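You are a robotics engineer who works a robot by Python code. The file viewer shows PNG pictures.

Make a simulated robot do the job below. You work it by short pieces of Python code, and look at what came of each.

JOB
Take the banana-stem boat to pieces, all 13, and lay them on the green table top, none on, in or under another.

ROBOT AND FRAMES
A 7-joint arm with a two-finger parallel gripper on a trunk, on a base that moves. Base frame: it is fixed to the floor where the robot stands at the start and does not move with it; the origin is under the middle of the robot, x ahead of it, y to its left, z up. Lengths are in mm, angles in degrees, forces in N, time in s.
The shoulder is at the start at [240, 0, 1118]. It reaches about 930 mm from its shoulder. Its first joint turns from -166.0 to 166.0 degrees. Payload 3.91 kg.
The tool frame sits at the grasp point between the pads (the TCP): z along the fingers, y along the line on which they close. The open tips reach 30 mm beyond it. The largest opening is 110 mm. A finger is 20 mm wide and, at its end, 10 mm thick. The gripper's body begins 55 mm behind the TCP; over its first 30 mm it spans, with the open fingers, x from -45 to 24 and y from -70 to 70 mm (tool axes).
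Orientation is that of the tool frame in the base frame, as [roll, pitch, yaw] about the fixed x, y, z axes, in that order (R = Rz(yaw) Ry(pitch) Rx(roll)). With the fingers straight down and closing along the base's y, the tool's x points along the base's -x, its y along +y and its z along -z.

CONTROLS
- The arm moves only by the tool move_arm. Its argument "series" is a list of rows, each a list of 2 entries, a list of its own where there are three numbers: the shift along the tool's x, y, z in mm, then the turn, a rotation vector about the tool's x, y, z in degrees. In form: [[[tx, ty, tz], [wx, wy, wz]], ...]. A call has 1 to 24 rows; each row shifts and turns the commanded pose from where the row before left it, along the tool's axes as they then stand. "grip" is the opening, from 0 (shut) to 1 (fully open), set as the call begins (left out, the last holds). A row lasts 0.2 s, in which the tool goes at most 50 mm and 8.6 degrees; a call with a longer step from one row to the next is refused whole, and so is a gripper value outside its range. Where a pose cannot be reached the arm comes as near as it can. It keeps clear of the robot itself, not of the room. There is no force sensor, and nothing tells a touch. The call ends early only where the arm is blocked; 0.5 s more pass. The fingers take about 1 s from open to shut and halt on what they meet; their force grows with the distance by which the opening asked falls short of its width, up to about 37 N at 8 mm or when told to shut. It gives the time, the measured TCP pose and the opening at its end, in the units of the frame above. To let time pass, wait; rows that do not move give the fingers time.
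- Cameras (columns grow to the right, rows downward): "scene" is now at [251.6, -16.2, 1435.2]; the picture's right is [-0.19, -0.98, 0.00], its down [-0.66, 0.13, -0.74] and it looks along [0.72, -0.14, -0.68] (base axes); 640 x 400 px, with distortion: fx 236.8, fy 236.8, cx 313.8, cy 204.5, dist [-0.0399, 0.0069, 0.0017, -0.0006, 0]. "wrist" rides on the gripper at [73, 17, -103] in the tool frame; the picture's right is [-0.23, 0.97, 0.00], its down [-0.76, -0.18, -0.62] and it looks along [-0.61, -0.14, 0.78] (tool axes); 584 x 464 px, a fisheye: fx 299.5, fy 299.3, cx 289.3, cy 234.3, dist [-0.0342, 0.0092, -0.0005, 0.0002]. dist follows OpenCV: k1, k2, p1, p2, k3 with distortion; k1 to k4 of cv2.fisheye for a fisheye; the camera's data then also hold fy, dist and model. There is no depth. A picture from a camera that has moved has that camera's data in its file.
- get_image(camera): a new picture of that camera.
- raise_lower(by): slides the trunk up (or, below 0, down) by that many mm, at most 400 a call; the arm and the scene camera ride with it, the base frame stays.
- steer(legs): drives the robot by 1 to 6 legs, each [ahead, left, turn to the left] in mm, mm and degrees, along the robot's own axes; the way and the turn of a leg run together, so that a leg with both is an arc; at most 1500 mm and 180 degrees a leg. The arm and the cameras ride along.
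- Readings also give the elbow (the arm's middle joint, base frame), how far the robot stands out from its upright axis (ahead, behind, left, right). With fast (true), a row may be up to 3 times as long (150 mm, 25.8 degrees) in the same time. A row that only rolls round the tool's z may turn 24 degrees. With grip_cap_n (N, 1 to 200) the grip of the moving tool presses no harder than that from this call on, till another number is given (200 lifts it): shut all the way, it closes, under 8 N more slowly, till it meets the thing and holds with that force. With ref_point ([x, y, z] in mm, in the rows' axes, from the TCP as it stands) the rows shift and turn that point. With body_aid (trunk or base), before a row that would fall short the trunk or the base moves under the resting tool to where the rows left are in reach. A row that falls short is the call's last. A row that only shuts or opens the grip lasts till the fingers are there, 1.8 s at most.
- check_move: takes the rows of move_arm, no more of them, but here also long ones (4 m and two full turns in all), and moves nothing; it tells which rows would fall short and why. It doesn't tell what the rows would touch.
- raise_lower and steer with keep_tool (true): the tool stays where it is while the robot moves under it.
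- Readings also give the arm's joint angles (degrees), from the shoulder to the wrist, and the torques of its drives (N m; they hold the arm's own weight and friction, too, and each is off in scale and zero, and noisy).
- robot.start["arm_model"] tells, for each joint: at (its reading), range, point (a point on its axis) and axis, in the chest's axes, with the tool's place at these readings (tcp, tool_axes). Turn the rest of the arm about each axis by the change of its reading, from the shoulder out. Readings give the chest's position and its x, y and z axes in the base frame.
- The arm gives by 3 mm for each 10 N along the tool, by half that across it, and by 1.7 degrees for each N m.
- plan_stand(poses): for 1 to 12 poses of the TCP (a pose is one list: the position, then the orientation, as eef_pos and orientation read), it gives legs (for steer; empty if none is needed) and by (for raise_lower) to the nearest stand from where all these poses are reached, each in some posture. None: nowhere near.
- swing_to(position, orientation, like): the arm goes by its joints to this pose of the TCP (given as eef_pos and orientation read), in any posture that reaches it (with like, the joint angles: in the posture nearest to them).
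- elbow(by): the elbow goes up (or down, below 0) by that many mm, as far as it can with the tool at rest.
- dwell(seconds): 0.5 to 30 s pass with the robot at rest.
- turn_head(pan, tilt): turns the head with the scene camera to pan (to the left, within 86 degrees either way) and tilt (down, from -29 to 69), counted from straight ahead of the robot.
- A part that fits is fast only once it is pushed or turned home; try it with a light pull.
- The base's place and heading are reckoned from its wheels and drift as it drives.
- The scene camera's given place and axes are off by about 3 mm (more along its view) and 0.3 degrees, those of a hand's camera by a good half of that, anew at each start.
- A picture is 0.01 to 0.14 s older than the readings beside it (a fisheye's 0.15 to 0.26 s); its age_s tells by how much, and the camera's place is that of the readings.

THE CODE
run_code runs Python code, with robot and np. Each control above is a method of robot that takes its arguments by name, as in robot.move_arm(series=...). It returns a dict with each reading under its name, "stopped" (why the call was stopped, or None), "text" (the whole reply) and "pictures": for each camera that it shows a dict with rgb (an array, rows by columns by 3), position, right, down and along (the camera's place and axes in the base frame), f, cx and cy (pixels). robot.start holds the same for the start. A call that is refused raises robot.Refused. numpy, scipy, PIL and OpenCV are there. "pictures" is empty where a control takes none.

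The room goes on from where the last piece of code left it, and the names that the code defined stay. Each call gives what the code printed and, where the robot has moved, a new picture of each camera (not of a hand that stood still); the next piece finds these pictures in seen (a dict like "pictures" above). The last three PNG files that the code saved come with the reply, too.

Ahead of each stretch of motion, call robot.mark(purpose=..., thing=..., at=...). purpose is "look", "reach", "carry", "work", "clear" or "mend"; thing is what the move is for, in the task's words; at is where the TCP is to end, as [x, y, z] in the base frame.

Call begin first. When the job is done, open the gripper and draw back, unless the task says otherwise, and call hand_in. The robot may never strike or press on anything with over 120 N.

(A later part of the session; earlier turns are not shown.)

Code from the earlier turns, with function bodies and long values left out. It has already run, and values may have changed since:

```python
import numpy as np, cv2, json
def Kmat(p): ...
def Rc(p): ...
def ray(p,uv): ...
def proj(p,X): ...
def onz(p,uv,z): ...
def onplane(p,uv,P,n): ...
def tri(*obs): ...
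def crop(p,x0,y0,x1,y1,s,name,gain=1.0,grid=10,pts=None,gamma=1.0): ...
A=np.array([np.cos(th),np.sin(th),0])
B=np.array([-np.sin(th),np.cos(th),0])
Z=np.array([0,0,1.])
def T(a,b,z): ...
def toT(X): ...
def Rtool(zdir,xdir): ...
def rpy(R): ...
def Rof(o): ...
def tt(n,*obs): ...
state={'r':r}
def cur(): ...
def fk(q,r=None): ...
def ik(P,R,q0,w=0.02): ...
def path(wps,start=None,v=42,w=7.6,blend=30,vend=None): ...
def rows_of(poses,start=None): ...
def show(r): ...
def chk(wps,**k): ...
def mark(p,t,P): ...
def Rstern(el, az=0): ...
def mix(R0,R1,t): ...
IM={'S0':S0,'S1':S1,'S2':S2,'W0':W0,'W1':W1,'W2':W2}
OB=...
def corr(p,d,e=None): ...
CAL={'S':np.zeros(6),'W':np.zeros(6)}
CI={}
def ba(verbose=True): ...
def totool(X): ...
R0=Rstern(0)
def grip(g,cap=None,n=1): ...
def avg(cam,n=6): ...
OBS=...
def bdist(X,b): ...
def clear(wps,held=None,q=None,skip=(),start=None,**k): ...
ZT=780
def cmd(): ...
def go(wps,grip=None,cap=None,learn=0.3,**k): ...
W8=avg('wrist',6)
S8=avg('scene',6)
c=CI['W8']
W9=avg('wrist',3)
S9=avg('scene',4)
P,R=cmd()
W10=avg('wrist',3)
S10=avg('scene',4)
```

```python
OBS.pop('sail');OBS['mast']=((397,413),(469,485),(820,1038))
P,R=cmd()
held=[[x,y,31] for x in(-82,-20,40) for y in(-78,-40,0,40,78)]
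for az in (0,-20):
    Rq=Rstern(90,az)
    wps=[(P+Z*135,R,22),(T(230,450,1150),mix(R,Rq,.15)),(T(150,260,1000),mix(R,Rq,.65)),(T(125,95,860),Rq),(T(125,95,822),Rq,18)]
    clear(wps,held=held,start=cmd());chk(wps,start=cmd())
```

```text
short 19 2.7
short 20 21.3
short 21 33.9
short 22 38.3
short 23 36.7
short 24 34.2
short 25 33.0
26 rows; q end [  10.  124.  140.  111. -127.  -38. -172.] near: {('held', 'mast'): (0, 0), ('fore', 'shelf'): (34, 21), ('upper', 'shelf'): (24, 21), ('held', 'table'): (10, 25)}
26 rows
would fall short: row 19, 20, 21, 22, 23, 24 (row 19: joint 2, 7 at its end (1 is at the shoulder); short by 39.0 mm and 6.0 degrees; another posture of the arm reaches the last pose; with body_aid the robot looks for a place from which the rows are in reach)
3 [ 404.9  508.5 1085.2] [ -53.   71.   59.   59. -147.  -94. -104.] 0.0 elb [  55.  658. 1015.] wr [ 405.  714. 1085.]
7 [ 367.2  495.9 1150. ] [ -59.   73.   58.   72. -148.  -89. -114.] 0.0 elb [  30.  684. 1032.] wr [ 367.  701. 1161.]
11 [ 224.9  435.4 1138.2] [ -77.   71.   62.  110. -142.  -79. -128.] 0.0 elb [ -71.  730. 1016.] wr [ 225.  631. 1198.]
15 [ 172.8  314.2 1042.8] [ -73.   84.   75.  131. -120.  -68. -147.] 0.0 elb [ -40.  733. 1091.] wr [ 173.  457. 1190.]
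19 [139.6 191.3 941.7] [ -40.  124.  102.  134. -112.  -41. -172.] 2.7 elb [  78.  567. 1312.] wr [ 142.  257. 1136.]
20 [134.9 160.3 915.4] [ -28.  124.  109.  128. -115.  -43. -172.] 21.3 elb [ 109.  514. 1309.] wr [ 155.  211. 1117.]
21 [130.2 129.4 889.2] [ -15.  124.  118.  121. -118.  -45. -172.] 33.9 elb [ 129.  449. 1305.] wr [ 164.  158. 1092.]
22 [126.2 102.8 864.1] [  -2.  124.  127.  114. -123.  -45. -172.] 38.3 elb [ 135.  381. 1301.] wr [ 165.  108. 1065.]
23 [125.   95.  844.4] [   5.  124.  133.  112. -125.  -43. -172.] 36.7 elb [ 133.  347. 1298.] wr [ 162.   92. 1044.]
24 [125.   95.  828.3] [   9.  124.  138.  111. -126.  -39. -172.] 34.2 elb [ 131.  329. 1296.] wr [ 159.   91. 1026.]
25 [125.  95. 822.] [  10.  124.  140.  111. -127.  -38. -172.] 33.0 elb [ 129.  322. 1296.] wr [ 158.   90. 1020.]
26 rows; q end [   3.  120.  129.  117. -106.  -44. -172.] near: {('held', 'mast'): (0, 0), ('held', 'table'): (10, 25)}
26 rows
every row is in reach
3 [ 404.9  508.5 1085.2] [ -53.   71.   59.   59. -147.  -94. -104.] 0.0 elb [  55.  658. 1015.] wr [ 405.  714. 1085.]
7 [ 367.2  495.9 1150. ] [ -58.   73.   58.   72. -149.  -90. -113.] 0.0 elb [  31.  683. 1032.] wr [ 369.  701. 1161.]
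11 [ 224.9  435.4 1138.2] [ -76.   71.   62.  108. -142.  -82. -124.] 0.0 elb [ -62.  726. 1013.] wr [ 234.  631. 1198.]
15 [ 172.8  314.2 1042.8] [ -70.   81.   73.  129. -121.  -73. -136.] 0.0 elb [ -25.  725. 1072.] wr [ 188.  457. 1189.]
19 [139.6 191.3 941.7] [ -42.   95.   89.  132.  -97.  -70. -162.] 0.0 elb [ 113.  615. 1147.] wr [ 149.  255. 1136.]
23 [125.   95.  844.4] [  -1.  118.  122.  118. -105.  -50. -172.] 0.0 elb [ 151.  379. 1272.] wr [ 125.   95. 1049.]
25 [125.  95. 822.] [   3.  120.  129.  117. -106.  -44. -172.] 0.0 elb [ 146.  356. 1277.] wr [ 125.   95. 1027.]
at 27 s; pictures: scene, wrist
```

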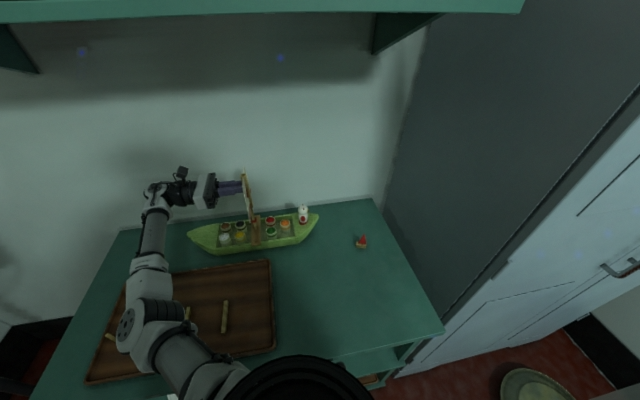

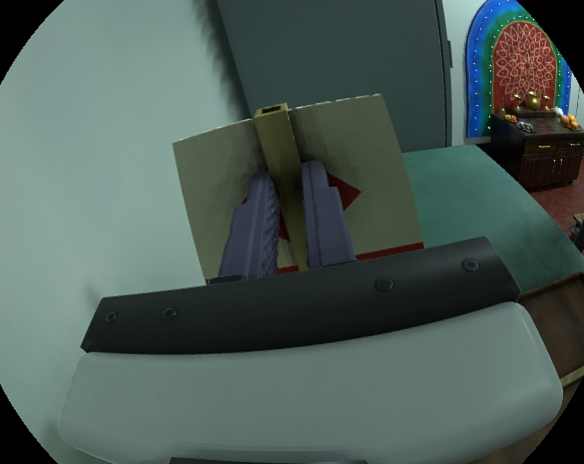

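```python
r=go([(P+Z*122,R,22)],learn=0.1)
S11=avg('scene',3);crop(S11,200,115,290,250,7,'b.png',1.6,10)
P,R=cmd();Rq=Rstern(90,-90)
wps=[(T(250,450,1145),mix(R,Rq,.15)),(T(140,260,990),mix(R,Rq,.7)),(T(92,125,860),Rq),(T(92,125,819),Rq,16)]
clear(wps,held=held,start=cmd());chk(wps,start=cmd())
```

```text
t 28.9 tcpT [ 403.7  508.1 1136.1] grip 14.0 q [-51.4, 72.9, 52.7, 59.0, -145.9, -95.0, -110.2] elbowT [  63.9  653.6 1032.7] stopped None 
 tau [-0.38, 20.64, -6.61, 4.59, -1.16, 0.47, -0.1] trunk [-633.0, 50.0]
 errT [-1.2 -0.4 -0.8] rot [-0. -0.  0.]
22 rows; q end [ -19.   75.   98.  125.  -73.  -92. -107.] near: {('held', 'mast'): (18, 0), ('held', 'table'): (7, 21)}
22 rows
every row is in reach
3 [ 280.1  461.4 1143.4] [ -64.   67.   54.   91. -143.  -92. -115.] 0.0 elb [ -3. 692. 993.] wr [ 308.  662. 1176.]
7 [ 210.6  382.  1089.5] [ -63.   66.   59.  108. -133.  -96. -107.] 0.0 elb [  1. 686. 987.] wr [ 272.  552. 1186.]
11 [ 161.5  297.1 1020.3] [ -56.   69.   67.  123. -117.  -96. -101.] 0.0 elb [  41.  664. 1002.] wr [ 227.  410. 1179.]
15 [117.9 197.8 930.1] [ -38.   75.   81.  131.  -94.  -94. -103.] 0.0 elb [ 120.  587. 1028.] wr [ 153.  241. 1127.]
19 [ 92.  125.  838.8] [ -19.   76.   95.  126.  -76.  -94. -107.] 0.0 elb [ 166.  479. 1029.] wr [  92.  125. 1044.]
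21 [ 92. 125. 819.] [ -19.   75.   98.  125.  -73.  -92. -107.] 0.0 elb [ 163.  480. 1020.] wr [  92.  125. 1024.]
at 29 s; pictures: scene, wrist, b.png
```

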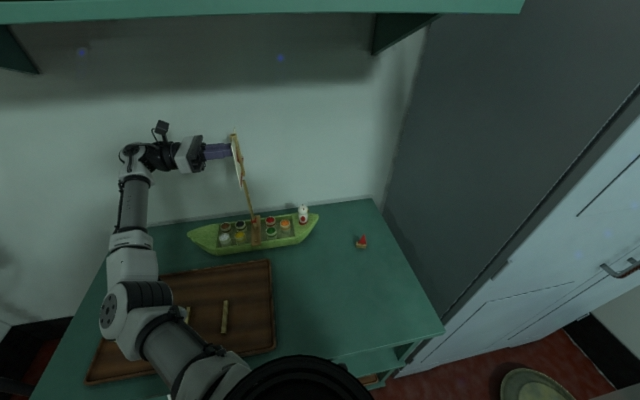

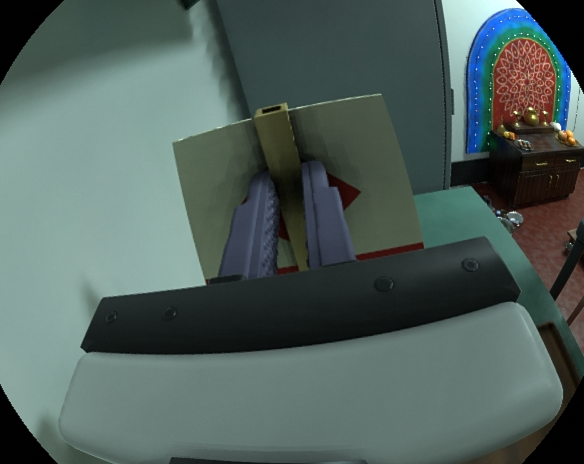

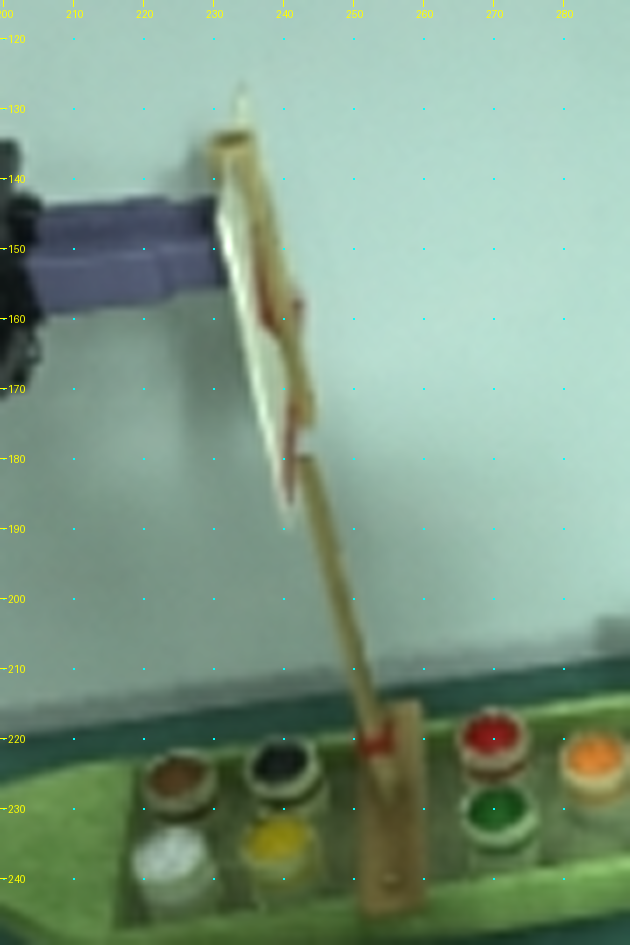

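```python
wps[-1]=(T(92,125,818.5),Rq,16)
mark('carry','sail',wps[-1][0])
r=go(wps,learn=0.15)
W12=avg('wrist',3);crop(W12,150,50,450,290,4,'a.png',1.7,10)
```

```text
t 34.1 tcpT [ 91.6 123.9 819.5] grip 14.0 q [-18.8, 75.8, 98.7, 125.3, -73.3, -91.3, -106.9] elbowT [ 165.   477.2 1024.9] stopped None 
 tau [-0.28, 11.44, -7.03, 1.58, 0.19, 0.08, -0.14] trunk [-633.0, 50.0]
 errT [-0.4 -1.1  1. ] rot [ 0.1 -0.2  0.1]
at 34 s; pictures: scene, wrist, a.png
```

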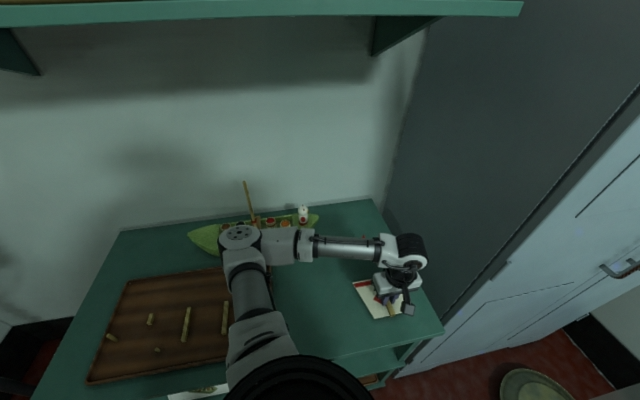

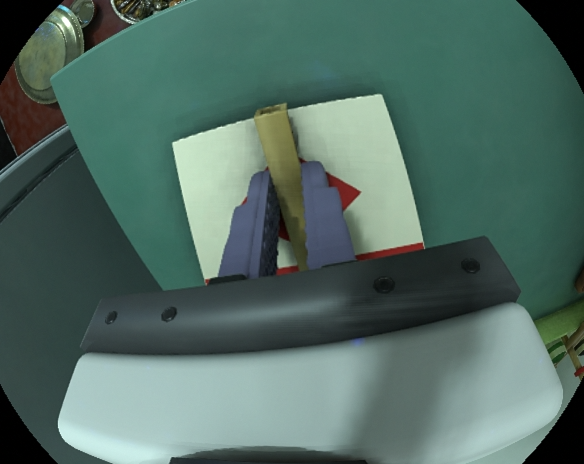

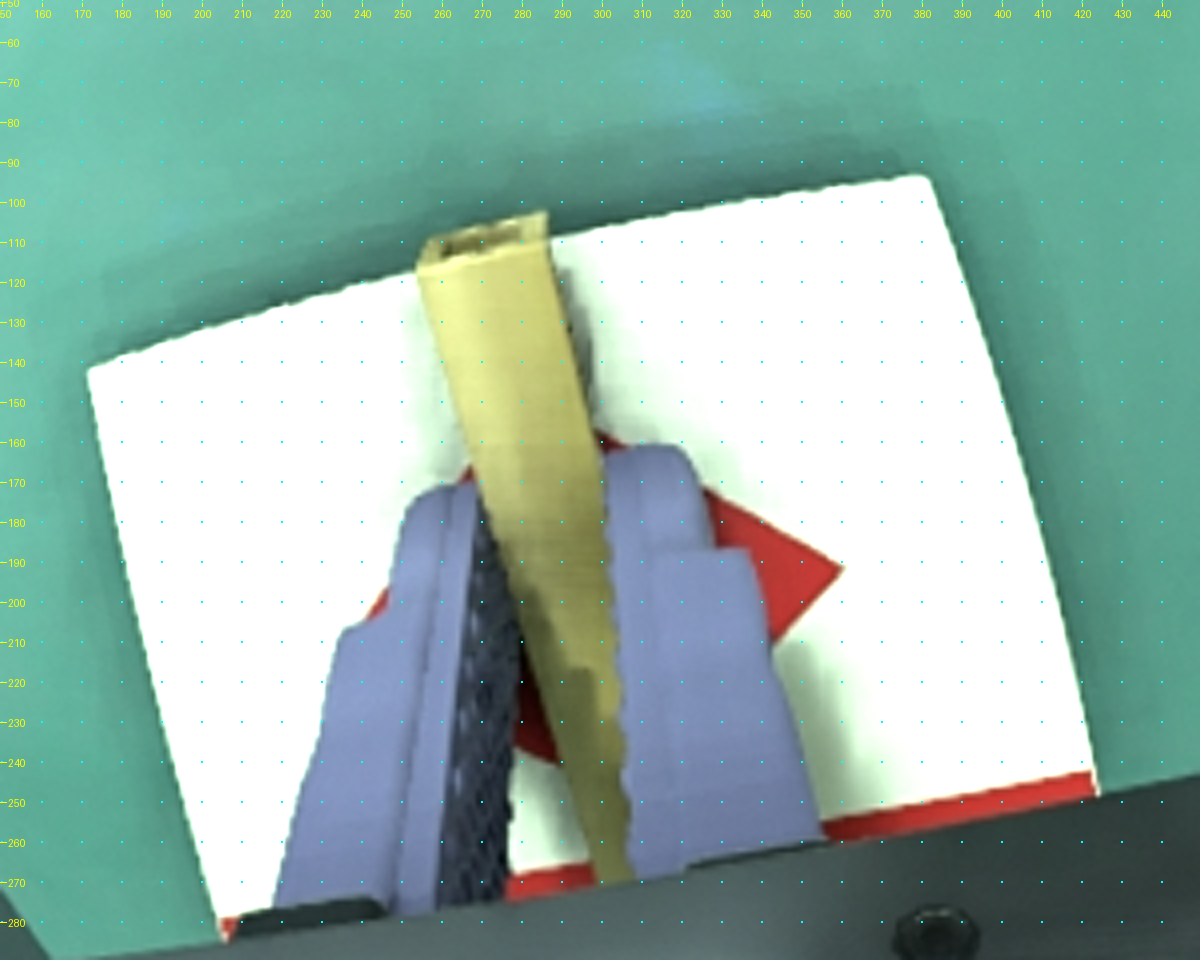

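```python
mark('clear','sail',T(92,125,865))
r=grip(0.27)
P,R=cmd()
OBS['sail']=((50,175),(45,205),(ZT,795))
wps=[(P+Z*45,R,30),(T(150,290,950),mix(R,R0,.36)),(T(215,510,990),mix(R,R0,.72)),(T(330,590,972),mix(R,R0,.95)),(T(404.3,565,953),R0,35),(T(404.3,540,952),R0,25)]
clear(wps,start=cmd())
mark('reach','mast',T(404.3,503.5,952))
r=go(wps,learn=0.2)
W13=avg('wrist',4);S13=avg('scene',4)
c=corr(W13,CAL['W'])
pts=[T(404.3+i*4,477.3+4,z) for i in(-1,1) for z in (1030,994,955,900,875)]
crop(W13,140,20,440,290,4,'a.png',1.7,10,pts=proj(c,pts))
```

```text
t 34.6 tcpT [ 92.4 124.2 817.7] grip 29.8 q [-18.8, 75.8, 98.8, 125.3, -73.2, -91.3, -106.9] elbowT [ 165.   477.2 1024.9] stopped None 
 tau [-0.23, 12.51, -7.56, 2.45, 0.04, -0.14, -0.1] trunk [-633.0, 50.0]
22 rows; q end [ -50.   66.   64.   42. -145. -103.  -88.] near: {('wrist', 'hull'): (42, 20)}
t 39.4 tcpT [406.1 540.5 952.5] grip 30.0 q [-50.1, 65.9, 63.8, 42.2, -144.5, -103.3, -88.0] elbowT [ 63.7 633.6 984.1] stopped None 
 tau [-0.37, 21.21, -4.75, 3.85, -1.03, 0.0, -0.12] trunk [-633.0, 50.0]
 errT [1.8 0.5 0.5] rot [ 0.1 -0.1  0.1]
at 39 s; pictures: scene, wrist, a.png
```

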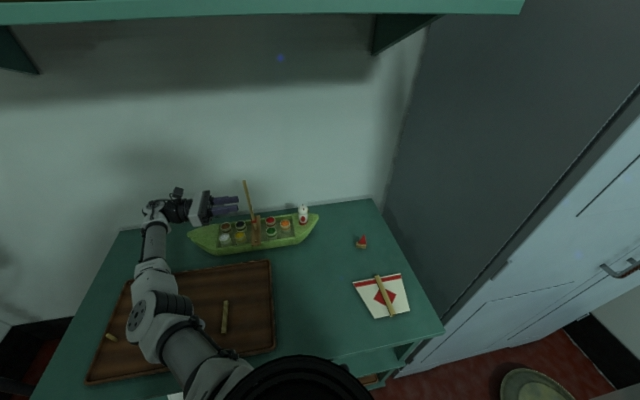

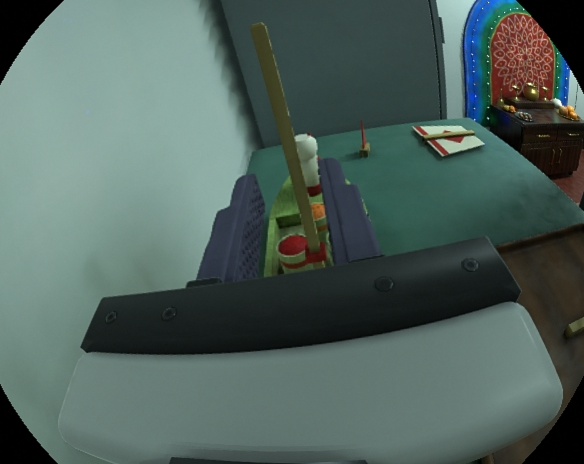

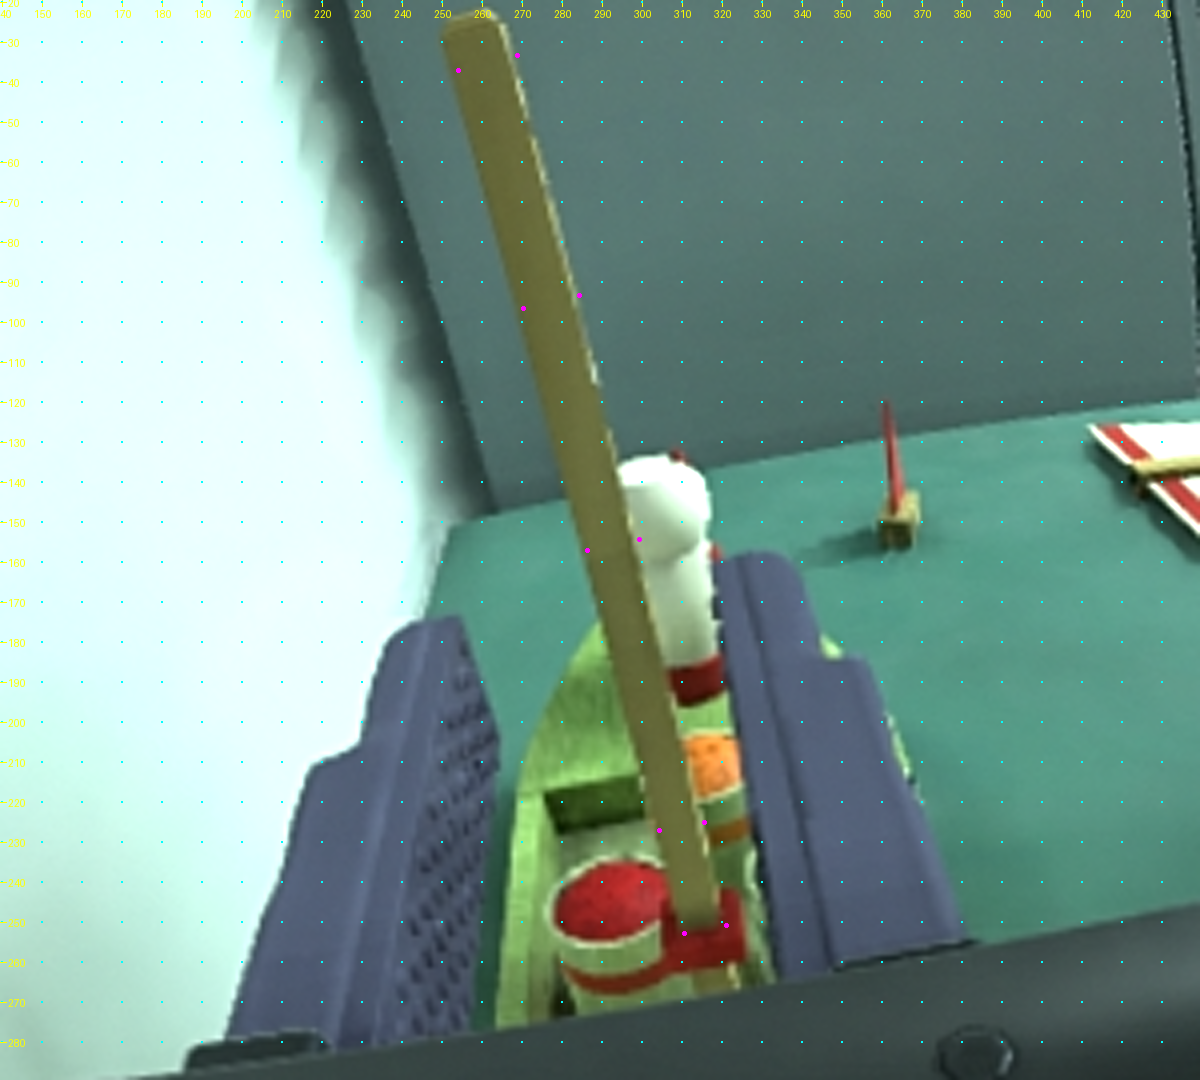

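```python
r=go([(T(404.3,503,952),R0,22)],grip=0.2,learn=0.2)
r=grip(0,32)
W14=avg('wrist',3);crop(W14,200,20,400,290,3,'a.png',1.7,10)
P,R=cmd()
mark('work','mast',P+Z*80)
r=go([(P+Z*16,R,8)],learn=0)
W15=avg('wrist',3);crop(W15,200,20,400,290,3,'b.png',1.7,10)
S15=avg('scene',4);crop(S15,180,165,325,262,8,'c.png',1.6,10)
```

```text
t 40.6 tcpT [405.2 501.7 952.2] grip 21.6 q [-52.1, 63.4, 65.9, 51.6, -144.6, -96.6, -90.3] elbowT [ 50.6 638.9 970.5] stopped None 
 tau [-0.02, 19.32, -6.76, 5.48, -1.1, -0.04, -0.18] trunk [-633.0, 50.0]
 errT [ 0.9 -1.3  0.2] rot [ 0.2 -0.2  0.1]
t 41.8 tcpT [405.2 501.5 952.1] grip 6.7 q [-52.1, 63.4, 65.9, 51.6, -144.6, -96.6, -90.4] elbowT [ 50.6 638.9 970.5] stopped None 
 tau [0.12, 20.73, -6.27, 4.54, -1.15, 0.04, -0.07] trunk [-633.0, 50.0]
t 42.9 tcpT [403.  503.4 968.5] grip 6.7 q [-52.8, 64.0, 65.1, 53.6, -144.8, -96.1, -92.5] elbowT [ 48.8 640.9 973.4] stopped None 
 tau [0.01, 20.27, -6.18, 4.63, -1.14, 0.0, -0.2] trunk [-633.0, 50.0]
 errT [-1.5  0.6  0.5] rot [ 0.1 -0.1  0. ]
at 43 s; pictures: scene, wrist, a.png, b.png, c.png
```

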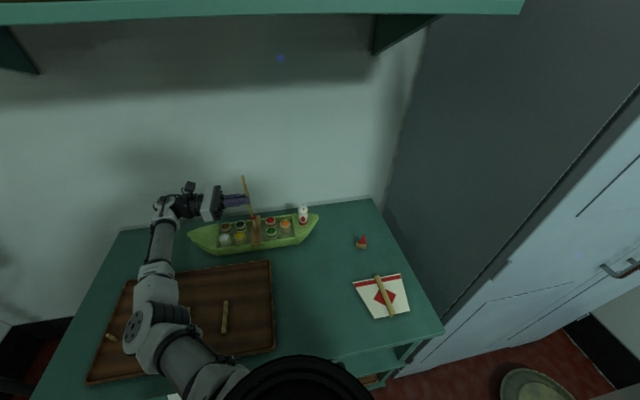

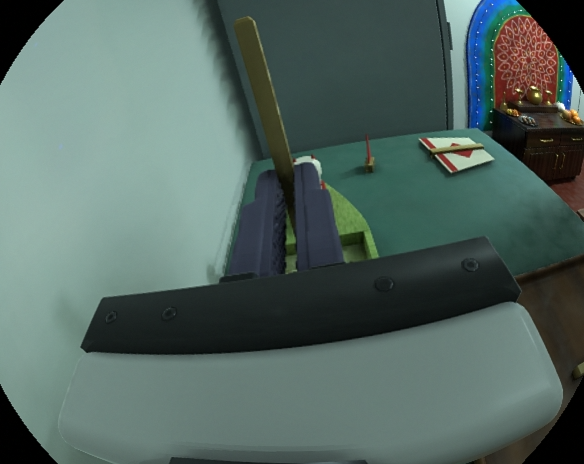

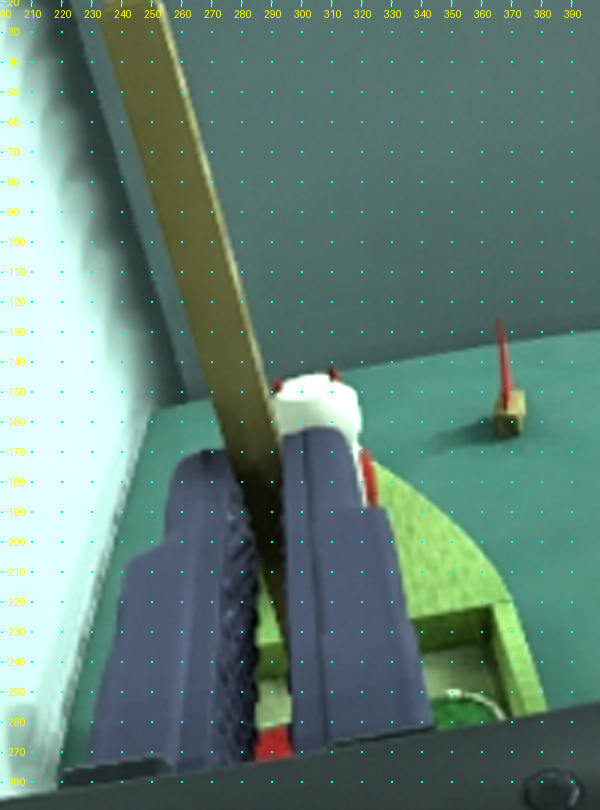

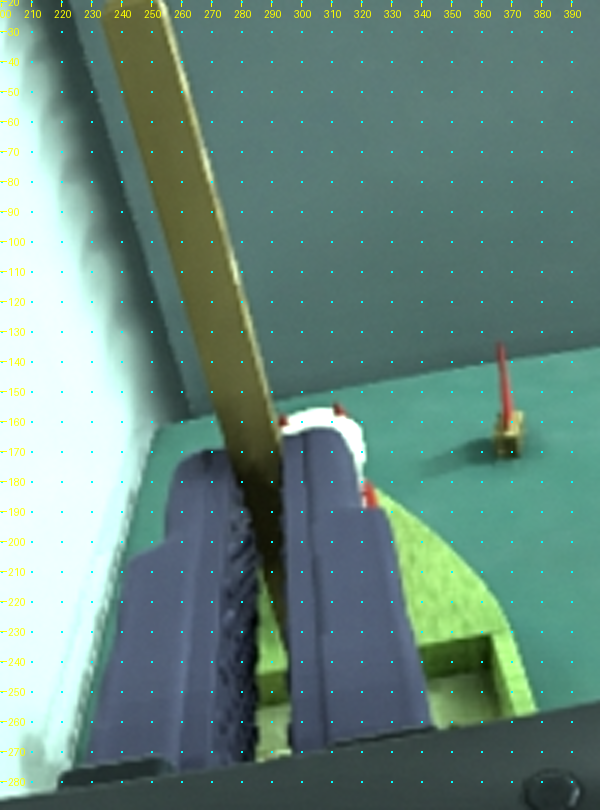

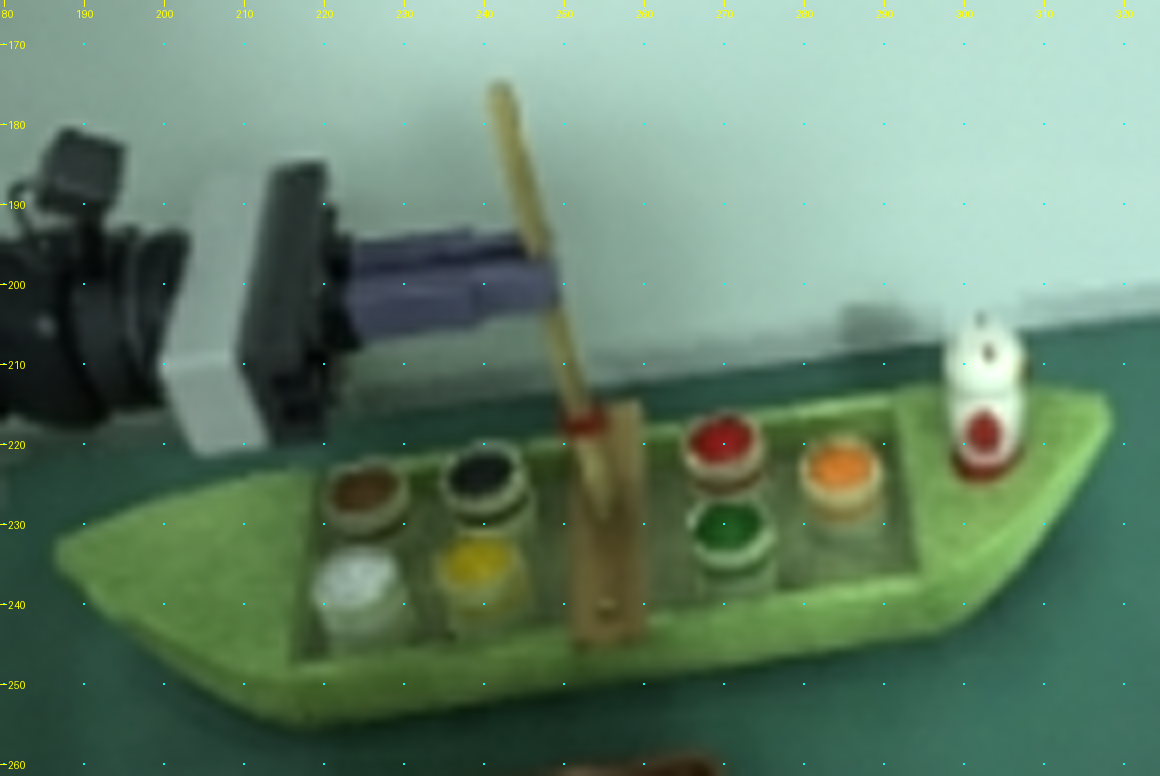

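```python
OBS.pop('mast')
P,R=cmd()
held=[[x,0,26] for x in np.linspace(-172,87,12)]
r=go([(P+Z*62,R,18)],learn=0.1)
S16=avg('scene',4);crop(S16,215,145,295,250,9,'c.png',1.6,10)
P,R=cmd()
wps=[(T(270,460,1040),mix(R,Rq,.15)),(T(160,320,960),mix(R,Rq,.68)),(T(122,252,855),Rq),(T(122,252,813.3),Rq,16)]
clear(wps,held=held,start=cmd());chk(wps,start=cmd())
```

```text
t 44.3 tcpT [ 404.2  503.1 1029.7] grip 6.7 q [-53.2, 66.0, 60.1, 58.3, -144.2, -94.8, -100.0] elbowT [ 48.4 648.  987.8] stopped None 
 tau [-0.36, 19.5, -6.67, 4.75, -1.17, 0.29, -0.03] trunk [-633.0, 50.0]
 errT [-0.3  0.3 -0.3] rot [ 0.2 -0.1  0.1]
21 rows; q end [-45.  72. 101. 134. -69. -95. -90.] near: {('held', 'hull'): (14, 0), ('held', 'table'): (6, 20)}
21 rows
every row is in reach
3 [ 278.   460.8 1038. ] [ -68.   61.   64.   91. -138.  -94. -103.] 0.0 elb [-29. 683. 955.] wr [ 311.  659. 1077.]
7 [ 219.3  395.5 1003.2] [ -67.   63.   69.  107. -126.  -98.  -94.] 0.0 elb [-21. 685. 966.] wr [ 284.  557. 1112.]
11 [167.3 329.3 965.1] [ -62.   67.   74.  123. -110.  -99.  -90.] 0.0 elb [ 12. 677. 989.] wr [ 229.  427. 1134.]
15 [134.4 274.1 889.2] [-51.  72.  87. 134. -86. -98. -89.] 0.0 elb [  66.  641. 1009.] wr [ 158.  301. 1091.]
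19 [122.  252.  819.1] [-45.  72. 100. 134. -70. -96. -90.] 0.0 elb [  90.  611. 1001.] wr [ 122.  252. 1024.]
20 [122.  252.  813.3] [-45.  72. 101. 134. -69. -95. -90.] 0.0 elb [ 89. 612. 998.] wr [ 122.  252. 1018.]
at 44 s; pictures: scene, wrist, c.png
```

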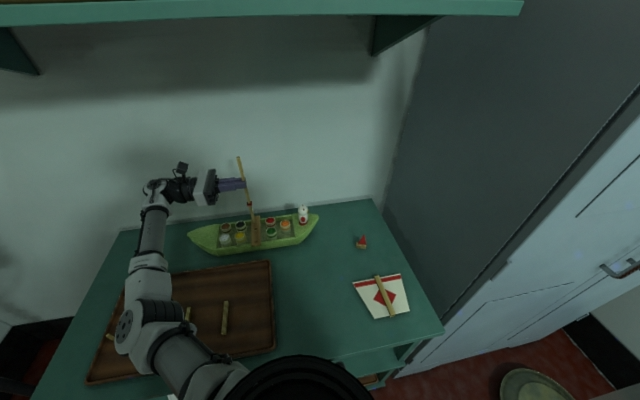

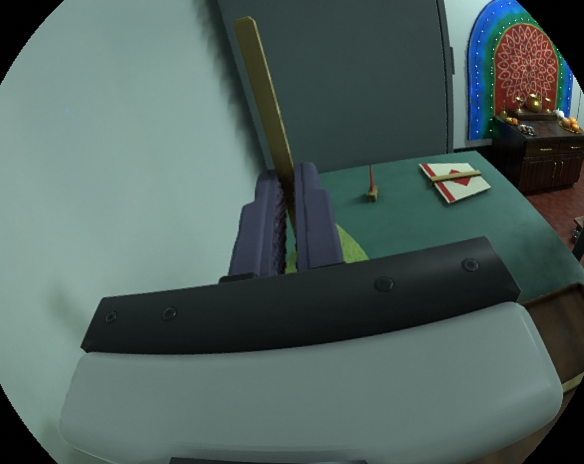

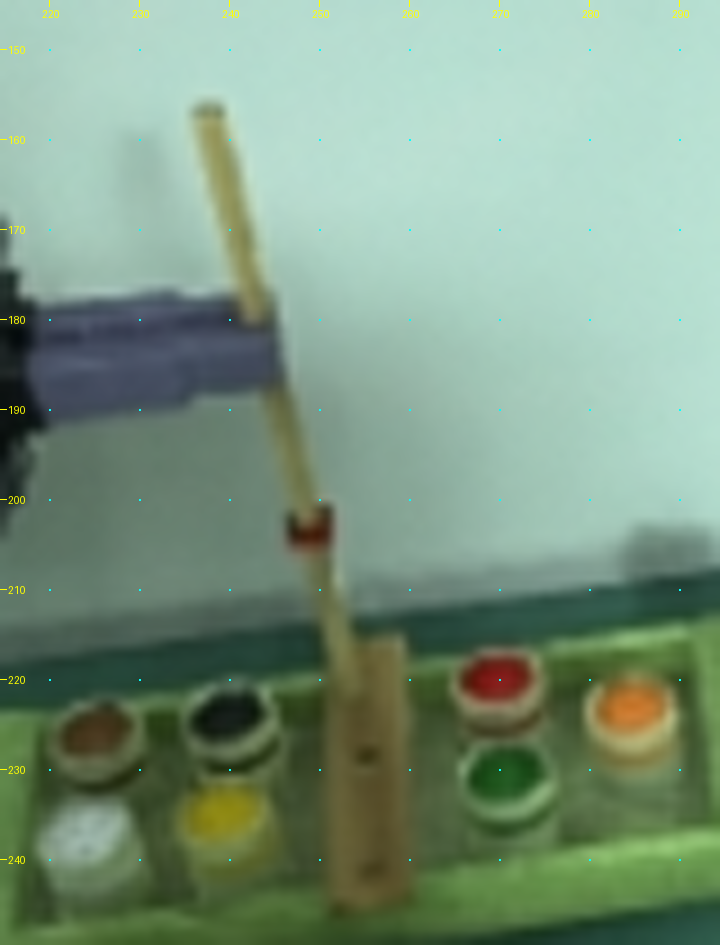

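```python
mark('carry','mast',wps[-1][0])
r=go(wps,learn=0.15)
W17=avg('wrist',3);crop(W17,180,0,420,290,3,'a.png',1.5,10)
```

```text
t 48.8 tcpT [123.  252.4 814.6] grip 6.7 q [-44.6, 71.9, 100.8, 134.3, -69.5, -94.9, -90.0] elbowT [ 89.  610.7 997.3] stopped None 
 tau [-0.83, 10.54, -6.8, 2.63, 0.05, 0.02, -0.17] trunk [-633.0, 50.0]
 errT [1.  0.4 1.3] rot [0.1 0.1 0.1]
at 49 s; pictures: scene, wrist, a.png
```

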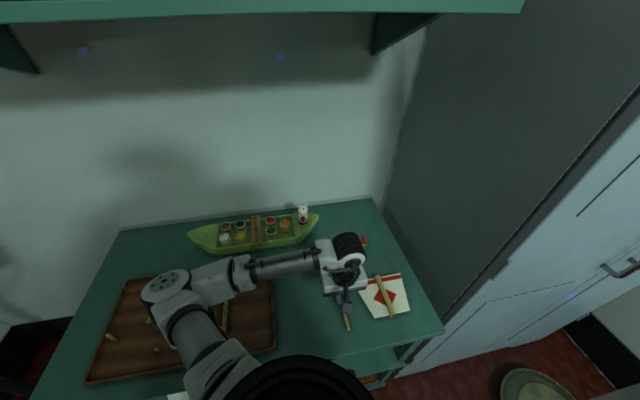

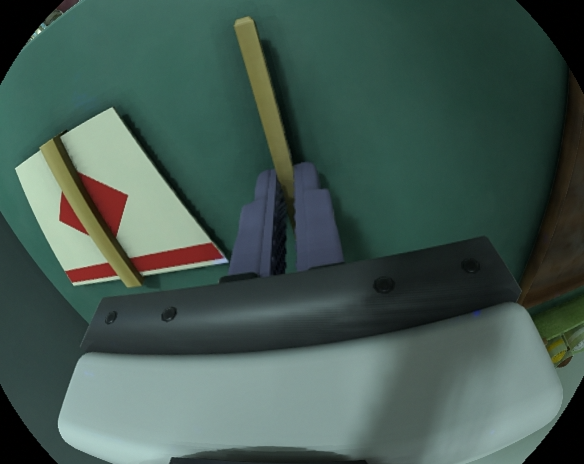

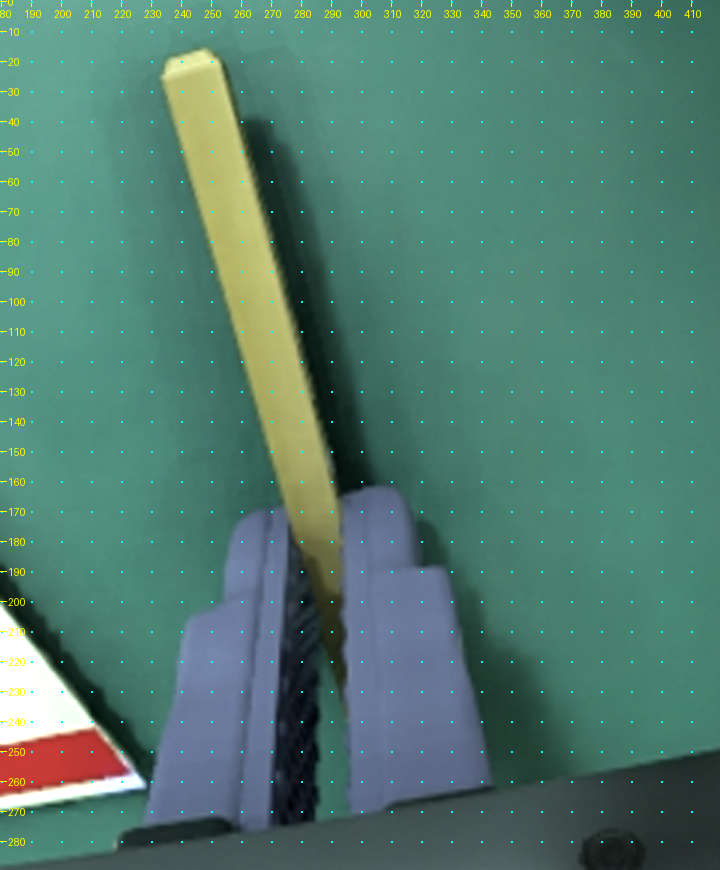

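```python
mark('clear','mast',T(122,252,855))
r=robot.move_arm(series=[[[0,0,1.0],[0,0,0]],[[0,0,0],[0,0,0]],[[0,0,0],[0,0,0]]],grip=0.22);state['r']=r;show(r)
P,R=cmd();state['cmd']=(P+R[:,2]*1.0,R);P,R=cmd()
OBS['mastL']=((35,295),(244,260),(ZT,795))
Rd=Rtool(-Z,-A)
wps=[(P+Z*45,R,30),(T(300,420,915),Rd),(T(404.5,477.3,905),Rd),(T(404.5,477.3,885),Rd,25)]
clear(wps,start=cmd())
mark('reach','thwart',T(404.5,477.3,848))
r=go(wps,learn=0.2)
W18=avg('wrist',6);S18=avg('scene',3)
crop(W18,130,40,470,300,4,'a.png',1.6,10)
```

```text
t 49.5 tcpT [121.7 252.2 811.5] grip 23.7 q [-44.6, 71.9, 100.9, 134.2, -69.4, -94.9, -90.0] elbowT [ 89.  610.7 997.3] stopped None 
 tau [-0.26, 11.45, -6.91, 3.29, 0.11, -0.03, -0.13] trunk [-633.0, 50.0]
13 rows; q end [-49.  82.  85.  83. -81. -94. -33.] near: {}
t 52.6 tcpT [403.8 480.1 884.4] grip 23.7 q [-49.1, 82.7, 85.5, 82.8, -82.2, -93.4, -32.7] elbowT [  84.5  645.1 1069.5] stopped None 
 tau [-0.55, 17.82, -8.93, 1.94, 0.11, 0.04, -0.1] trunk [-633.0, 50.0]
 errT [-0.7  2.8 -0.6] rot [-0.   0.2  0.1]
at 53 s; pictures: scene, wrist, a.png
```

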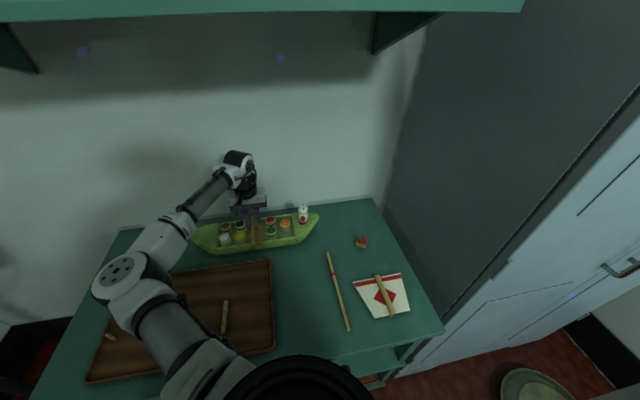

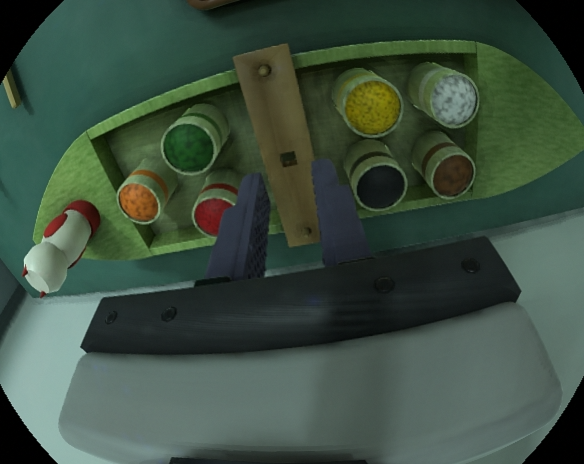

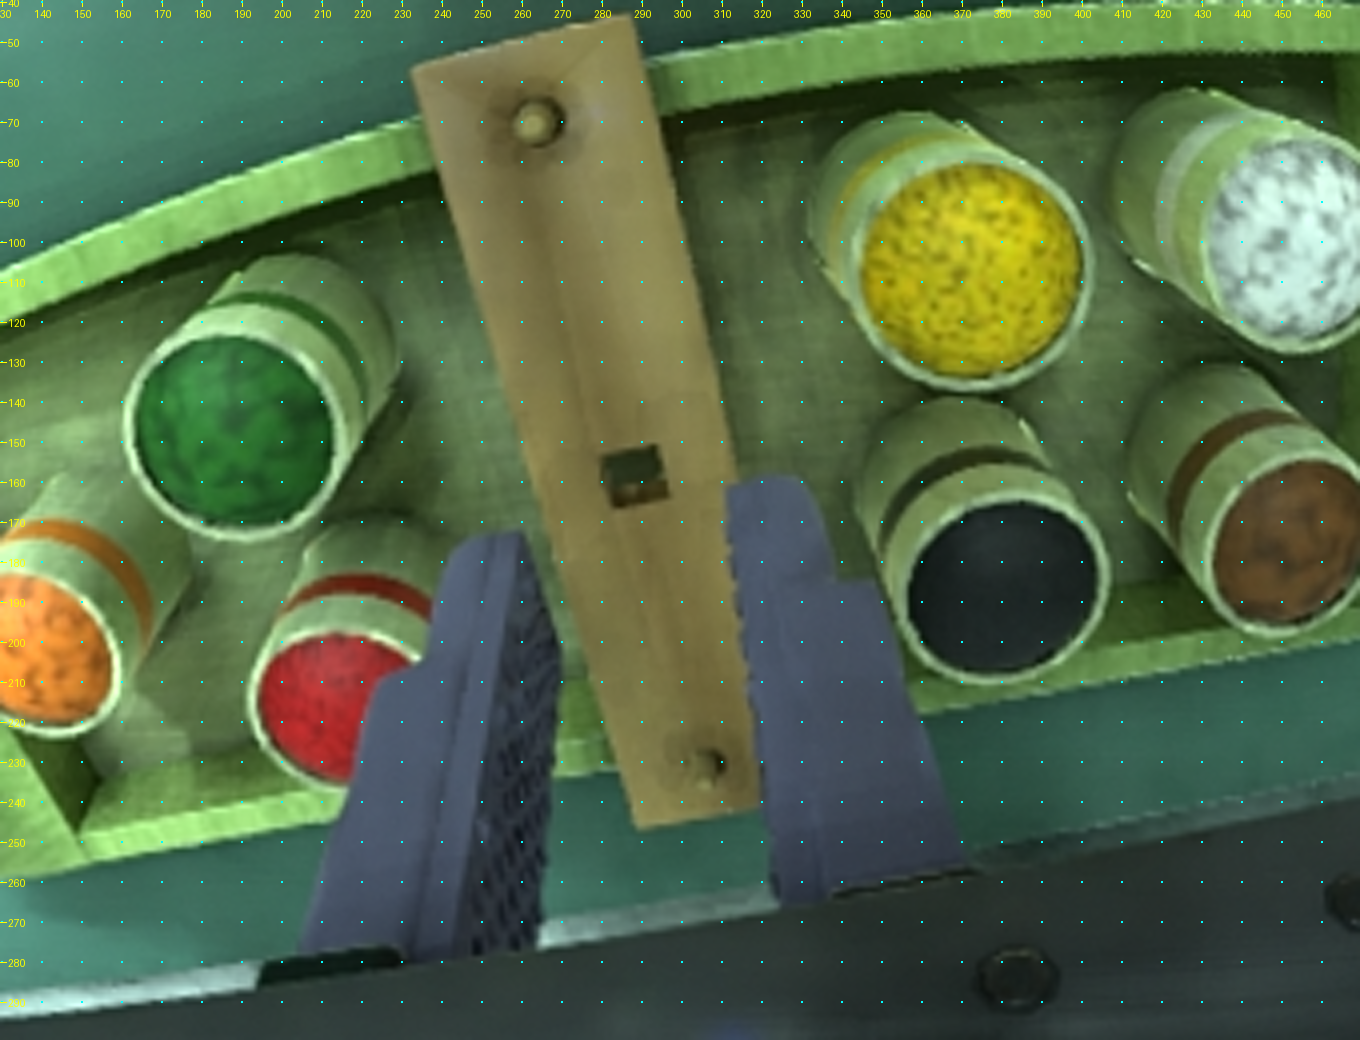

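```python
IM['W18']=W18;IM['W13']=W13
OB['yellow']['W18']=(372.3,107);OB['black']['W18']=(380.3,186.5);OB['white']['W18']=(453.5,99.5);OB['brown']['W18']=(453,174.7)
OB['green']['W18']=(188.3,148);OB['red']['W18']=(214.5,216);OB['orange']['W18']=(140,202.3);OB['red']['W13']=(293.5,244.5)
OB['pinN']['W18']=(263.5,70.5);OB['pinF']['W18']=(306,231)
OB['thwNL']['W18']=(287,43.3);OB['thwNR']['W18']=(232.3,57.5)
OB['thwFR']={'W18':(288.7,246.7),'W2':(273.7,223)}
OB['hole']={'W18':(288,158.5),'S8':(255.2,228.3)}
OB['hollowNL']['W18']=(476.5,53)
OB['eyeN']['W13']=(308.7,133.5)
crop(W18,0,180,120,310,9,'a.png',1.6,10)
crop(W18,400,30,584,220,6,'b.png',1.6,10)
ba(['white','yellow','black','brown','green','red','orange','pinN','pinF','thwNL','thwNR','thwFR','hole','hollowNL','eyeN','birdwing','birdtop','tabFR','tabBR'])
print(toT(CI['W18']['position']),toT(corr(W18,CAL['W'])['position']))
```

```text
S [-3.7  1.5 -7.5] [ 0.9  1.3 -0.1] W [-0.2  1.3 -2. ] [-3.1  2.2 -2.1] odo [-5.2 -0.7  0. ] [-0.1 -0.  -0.1]
white [378.5 579.9 837.1] S1[-0.1 -0.4] W1[ 0.  -0.4] S0[-0.  -0.1] W18[-0.1 -0. ]
yellow [378.1 530.  837.8] S1[-0.1 -0. ] W1[ 0.2 -0.4] S0[-0.1 -0.1] W2[ 0.  -0.2] S2[-0.  -0.1] W18[-0.1  0.1]
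black [428.2 529.9 838.4] S1[-0.1 -0. ] W1[ 0.1 -0.3] S0[-0.1 -0.2] W2[ 0.1 -0. ] S2[-0.  0.] W18[-0.1  0.1]
brown [427.4 579.7 839.1] S1[ 0.1 -0. ] W1[ 0.  -0.2] S0[-0.  -0.1] W18[0. 0.]
green [378.3 426.5 837.7] S1[ 0.1 -0.1] S0[ 0.1 -0.3] W1[-0.3 -0.1] W18[ 0.1 -0.1]
red [426.9 425.2 838.3] S1[0.4 0.2] S0[ 0.3 -0. ] W18[0.4 0.2] W13[ 0.3 -0.2]
orange [403.7 377.4 837.5] S1[ 0.1 -0.1] S0[ 0.  -0.1] W18[ 0.  -0.1]
pinN [348.5 478.3 830.4] S1[0.2 0.4] W1[0.4 0.4] W2[-0.6 -0.3] W18[ 0.  -0.2]
pinF [457.2 478.5 831.7] W1[-0.1  0.8] W2[0.9 1.1] W18[-0.2  0.2]
thwNL [337.  493.4 828. ] W1[-0.1  0.6] W2[0.1 0. ] S1[-0.1  0.6] W18[0. 0.]
thwNR [337.1 464.  827.9] W1[-0.2 -0.8] W2[-0.5 -0.4] S1[-0.2 -0. ] W18[ 0.1 -0. ]
tabFR [ -9.5  -1.8 776.3] S0[-0.5  0.1] W0[-0.2  0.2] S1[ 0.5 -0.2] W8[2.  0.2] W2[-1.9  0.3]
tabBR [536.2  -2.5 777.8] S0[-0.   0.1] S1[ 0.  -0.5] W2[0.5 0.4]
hollowNL [352.5 607.7 821.4] S1[-0.2  0.1] W1[0.2 0.4] W18[-0.1 -0.1]
birdtop [414.3 310.9 904.4] S1[ 0. -0.] S0[-0.  0.]
birdwing [393.3 314.9 857.5] S1[-0.  0.] S0[ 0.1 -0. ]
eyeN [392.9 310.7 904.8] W2[-0.1 -0.1] W3[-0.1  0.1] W13[ 0.1 -0. ]
thwFR [470.8 463.4 828.7] W18[-0.  0.] W2[0. 0.]
hole [402.7 478.8 830.3] W18[-0.  0.] S8[-0.1  0. ]
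[331.7 495.9 990.7] [331.3 495.8 990.9]
at 53 s; pictures: a.png, b.png
```

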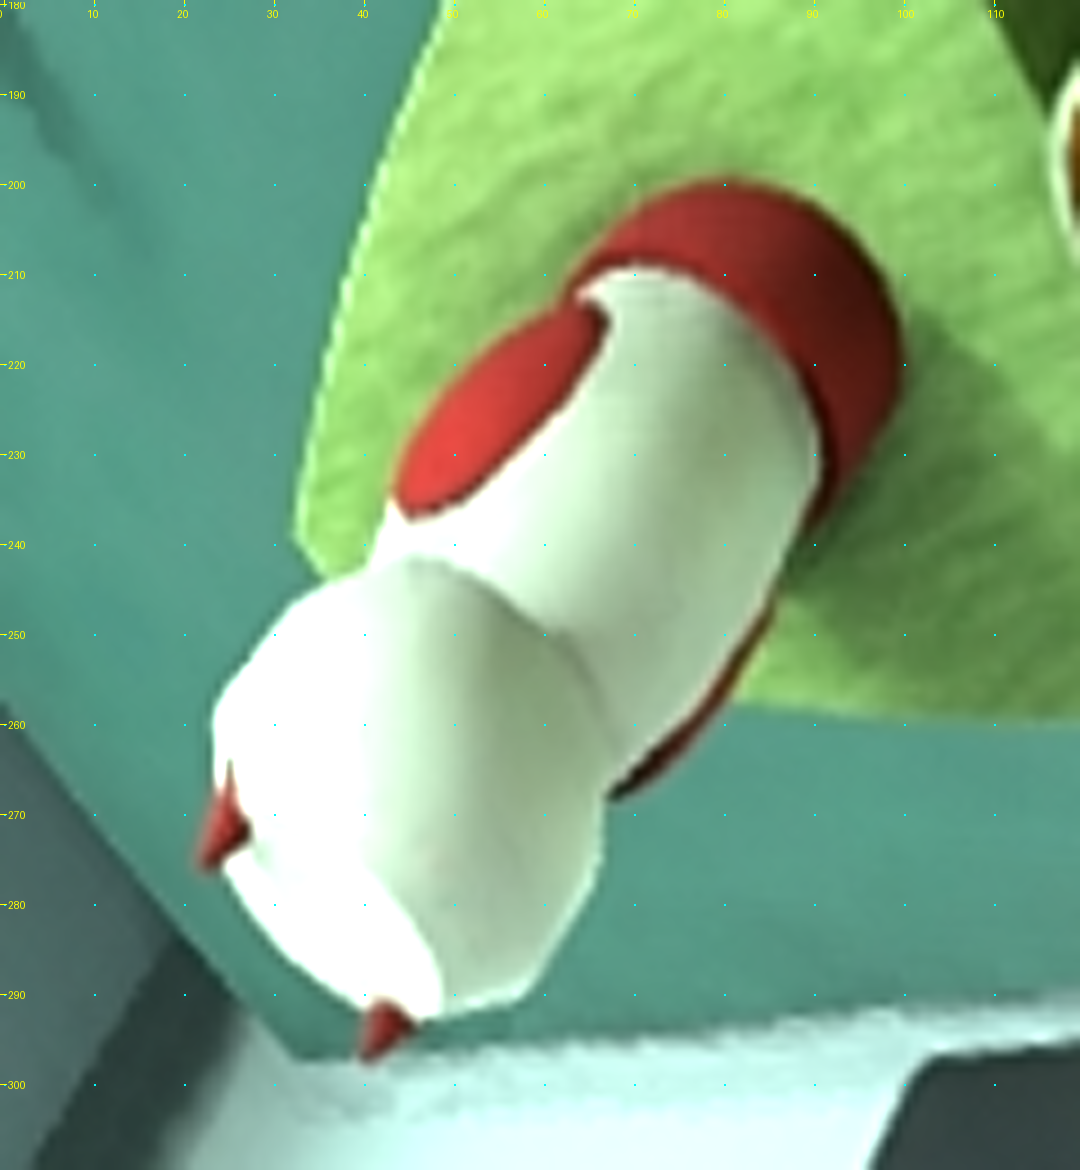

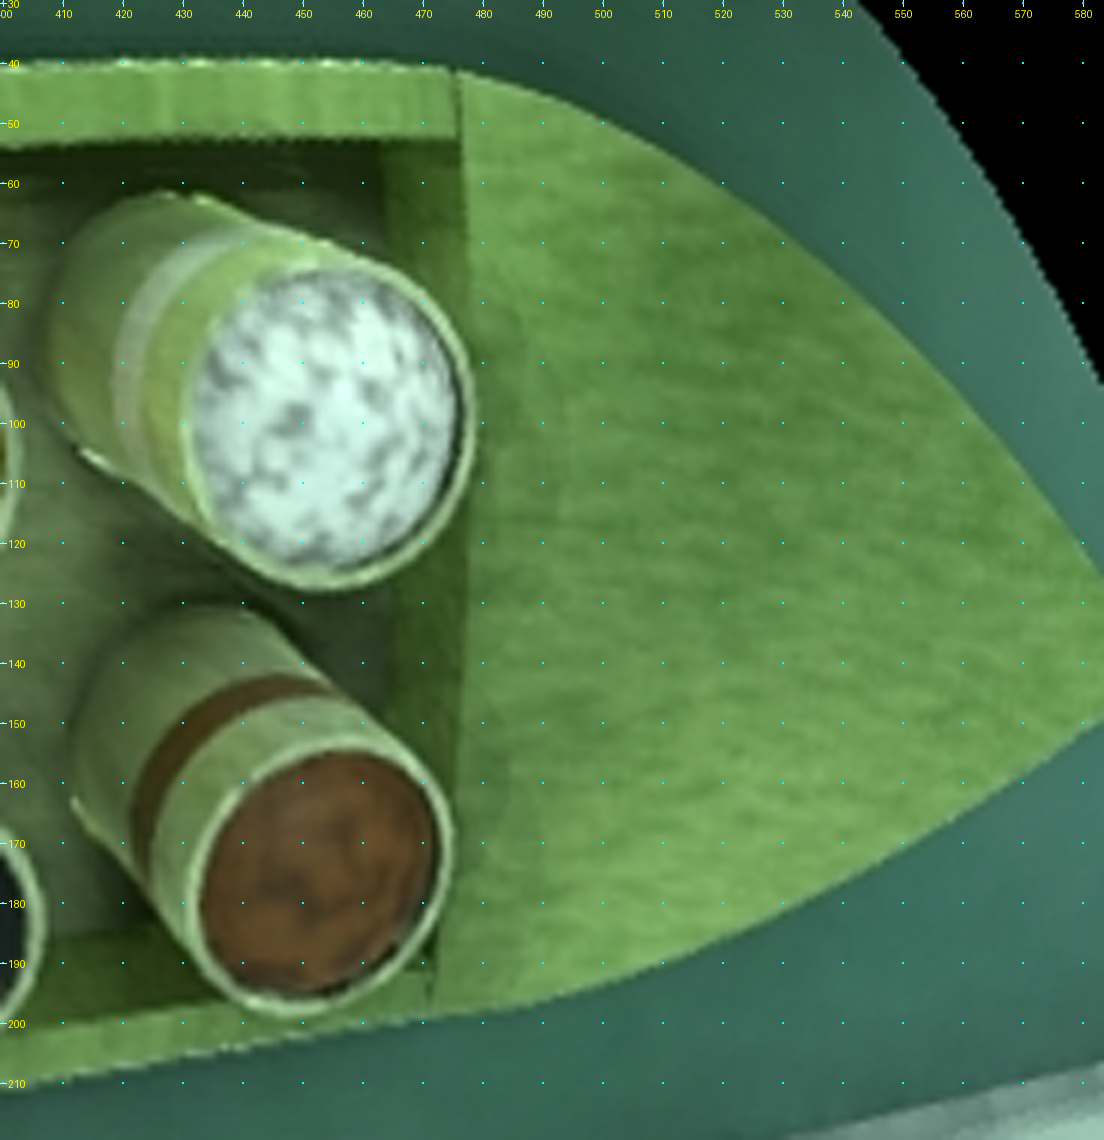

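```python
P,R=cur()
print('cam in tool',totool(W18['position']))
tgt=T(403.8,477.2,851.5)
r=go([(tgt,Rd,12)],grip=0.37,learn=0.2)
W19=avg('wrist',3);crop(W19,180,60,420,290,4,'a.png',1.6,10)
```

```text
cam in tool [  72.6   15.7 -103.8]
t 53.8 tcpT [404.1 477.8 852.6] grip 40.7 q [-49.1, 79.9, 87.1, 82.6, -79.7, -91.4, -32.6] elbowT [  82.3  643.8 1055.4] stopped None 
 tau [-0.95, 18.33, -8.27, 1.74, 0.09, 0.01, -0.14] trunk [-633.0, 50.0]
 errT [0.3 0.6 1.1] rot [-0.   0.2  0.1]
at 54 s; pictures: scene, wrist, a.png
```

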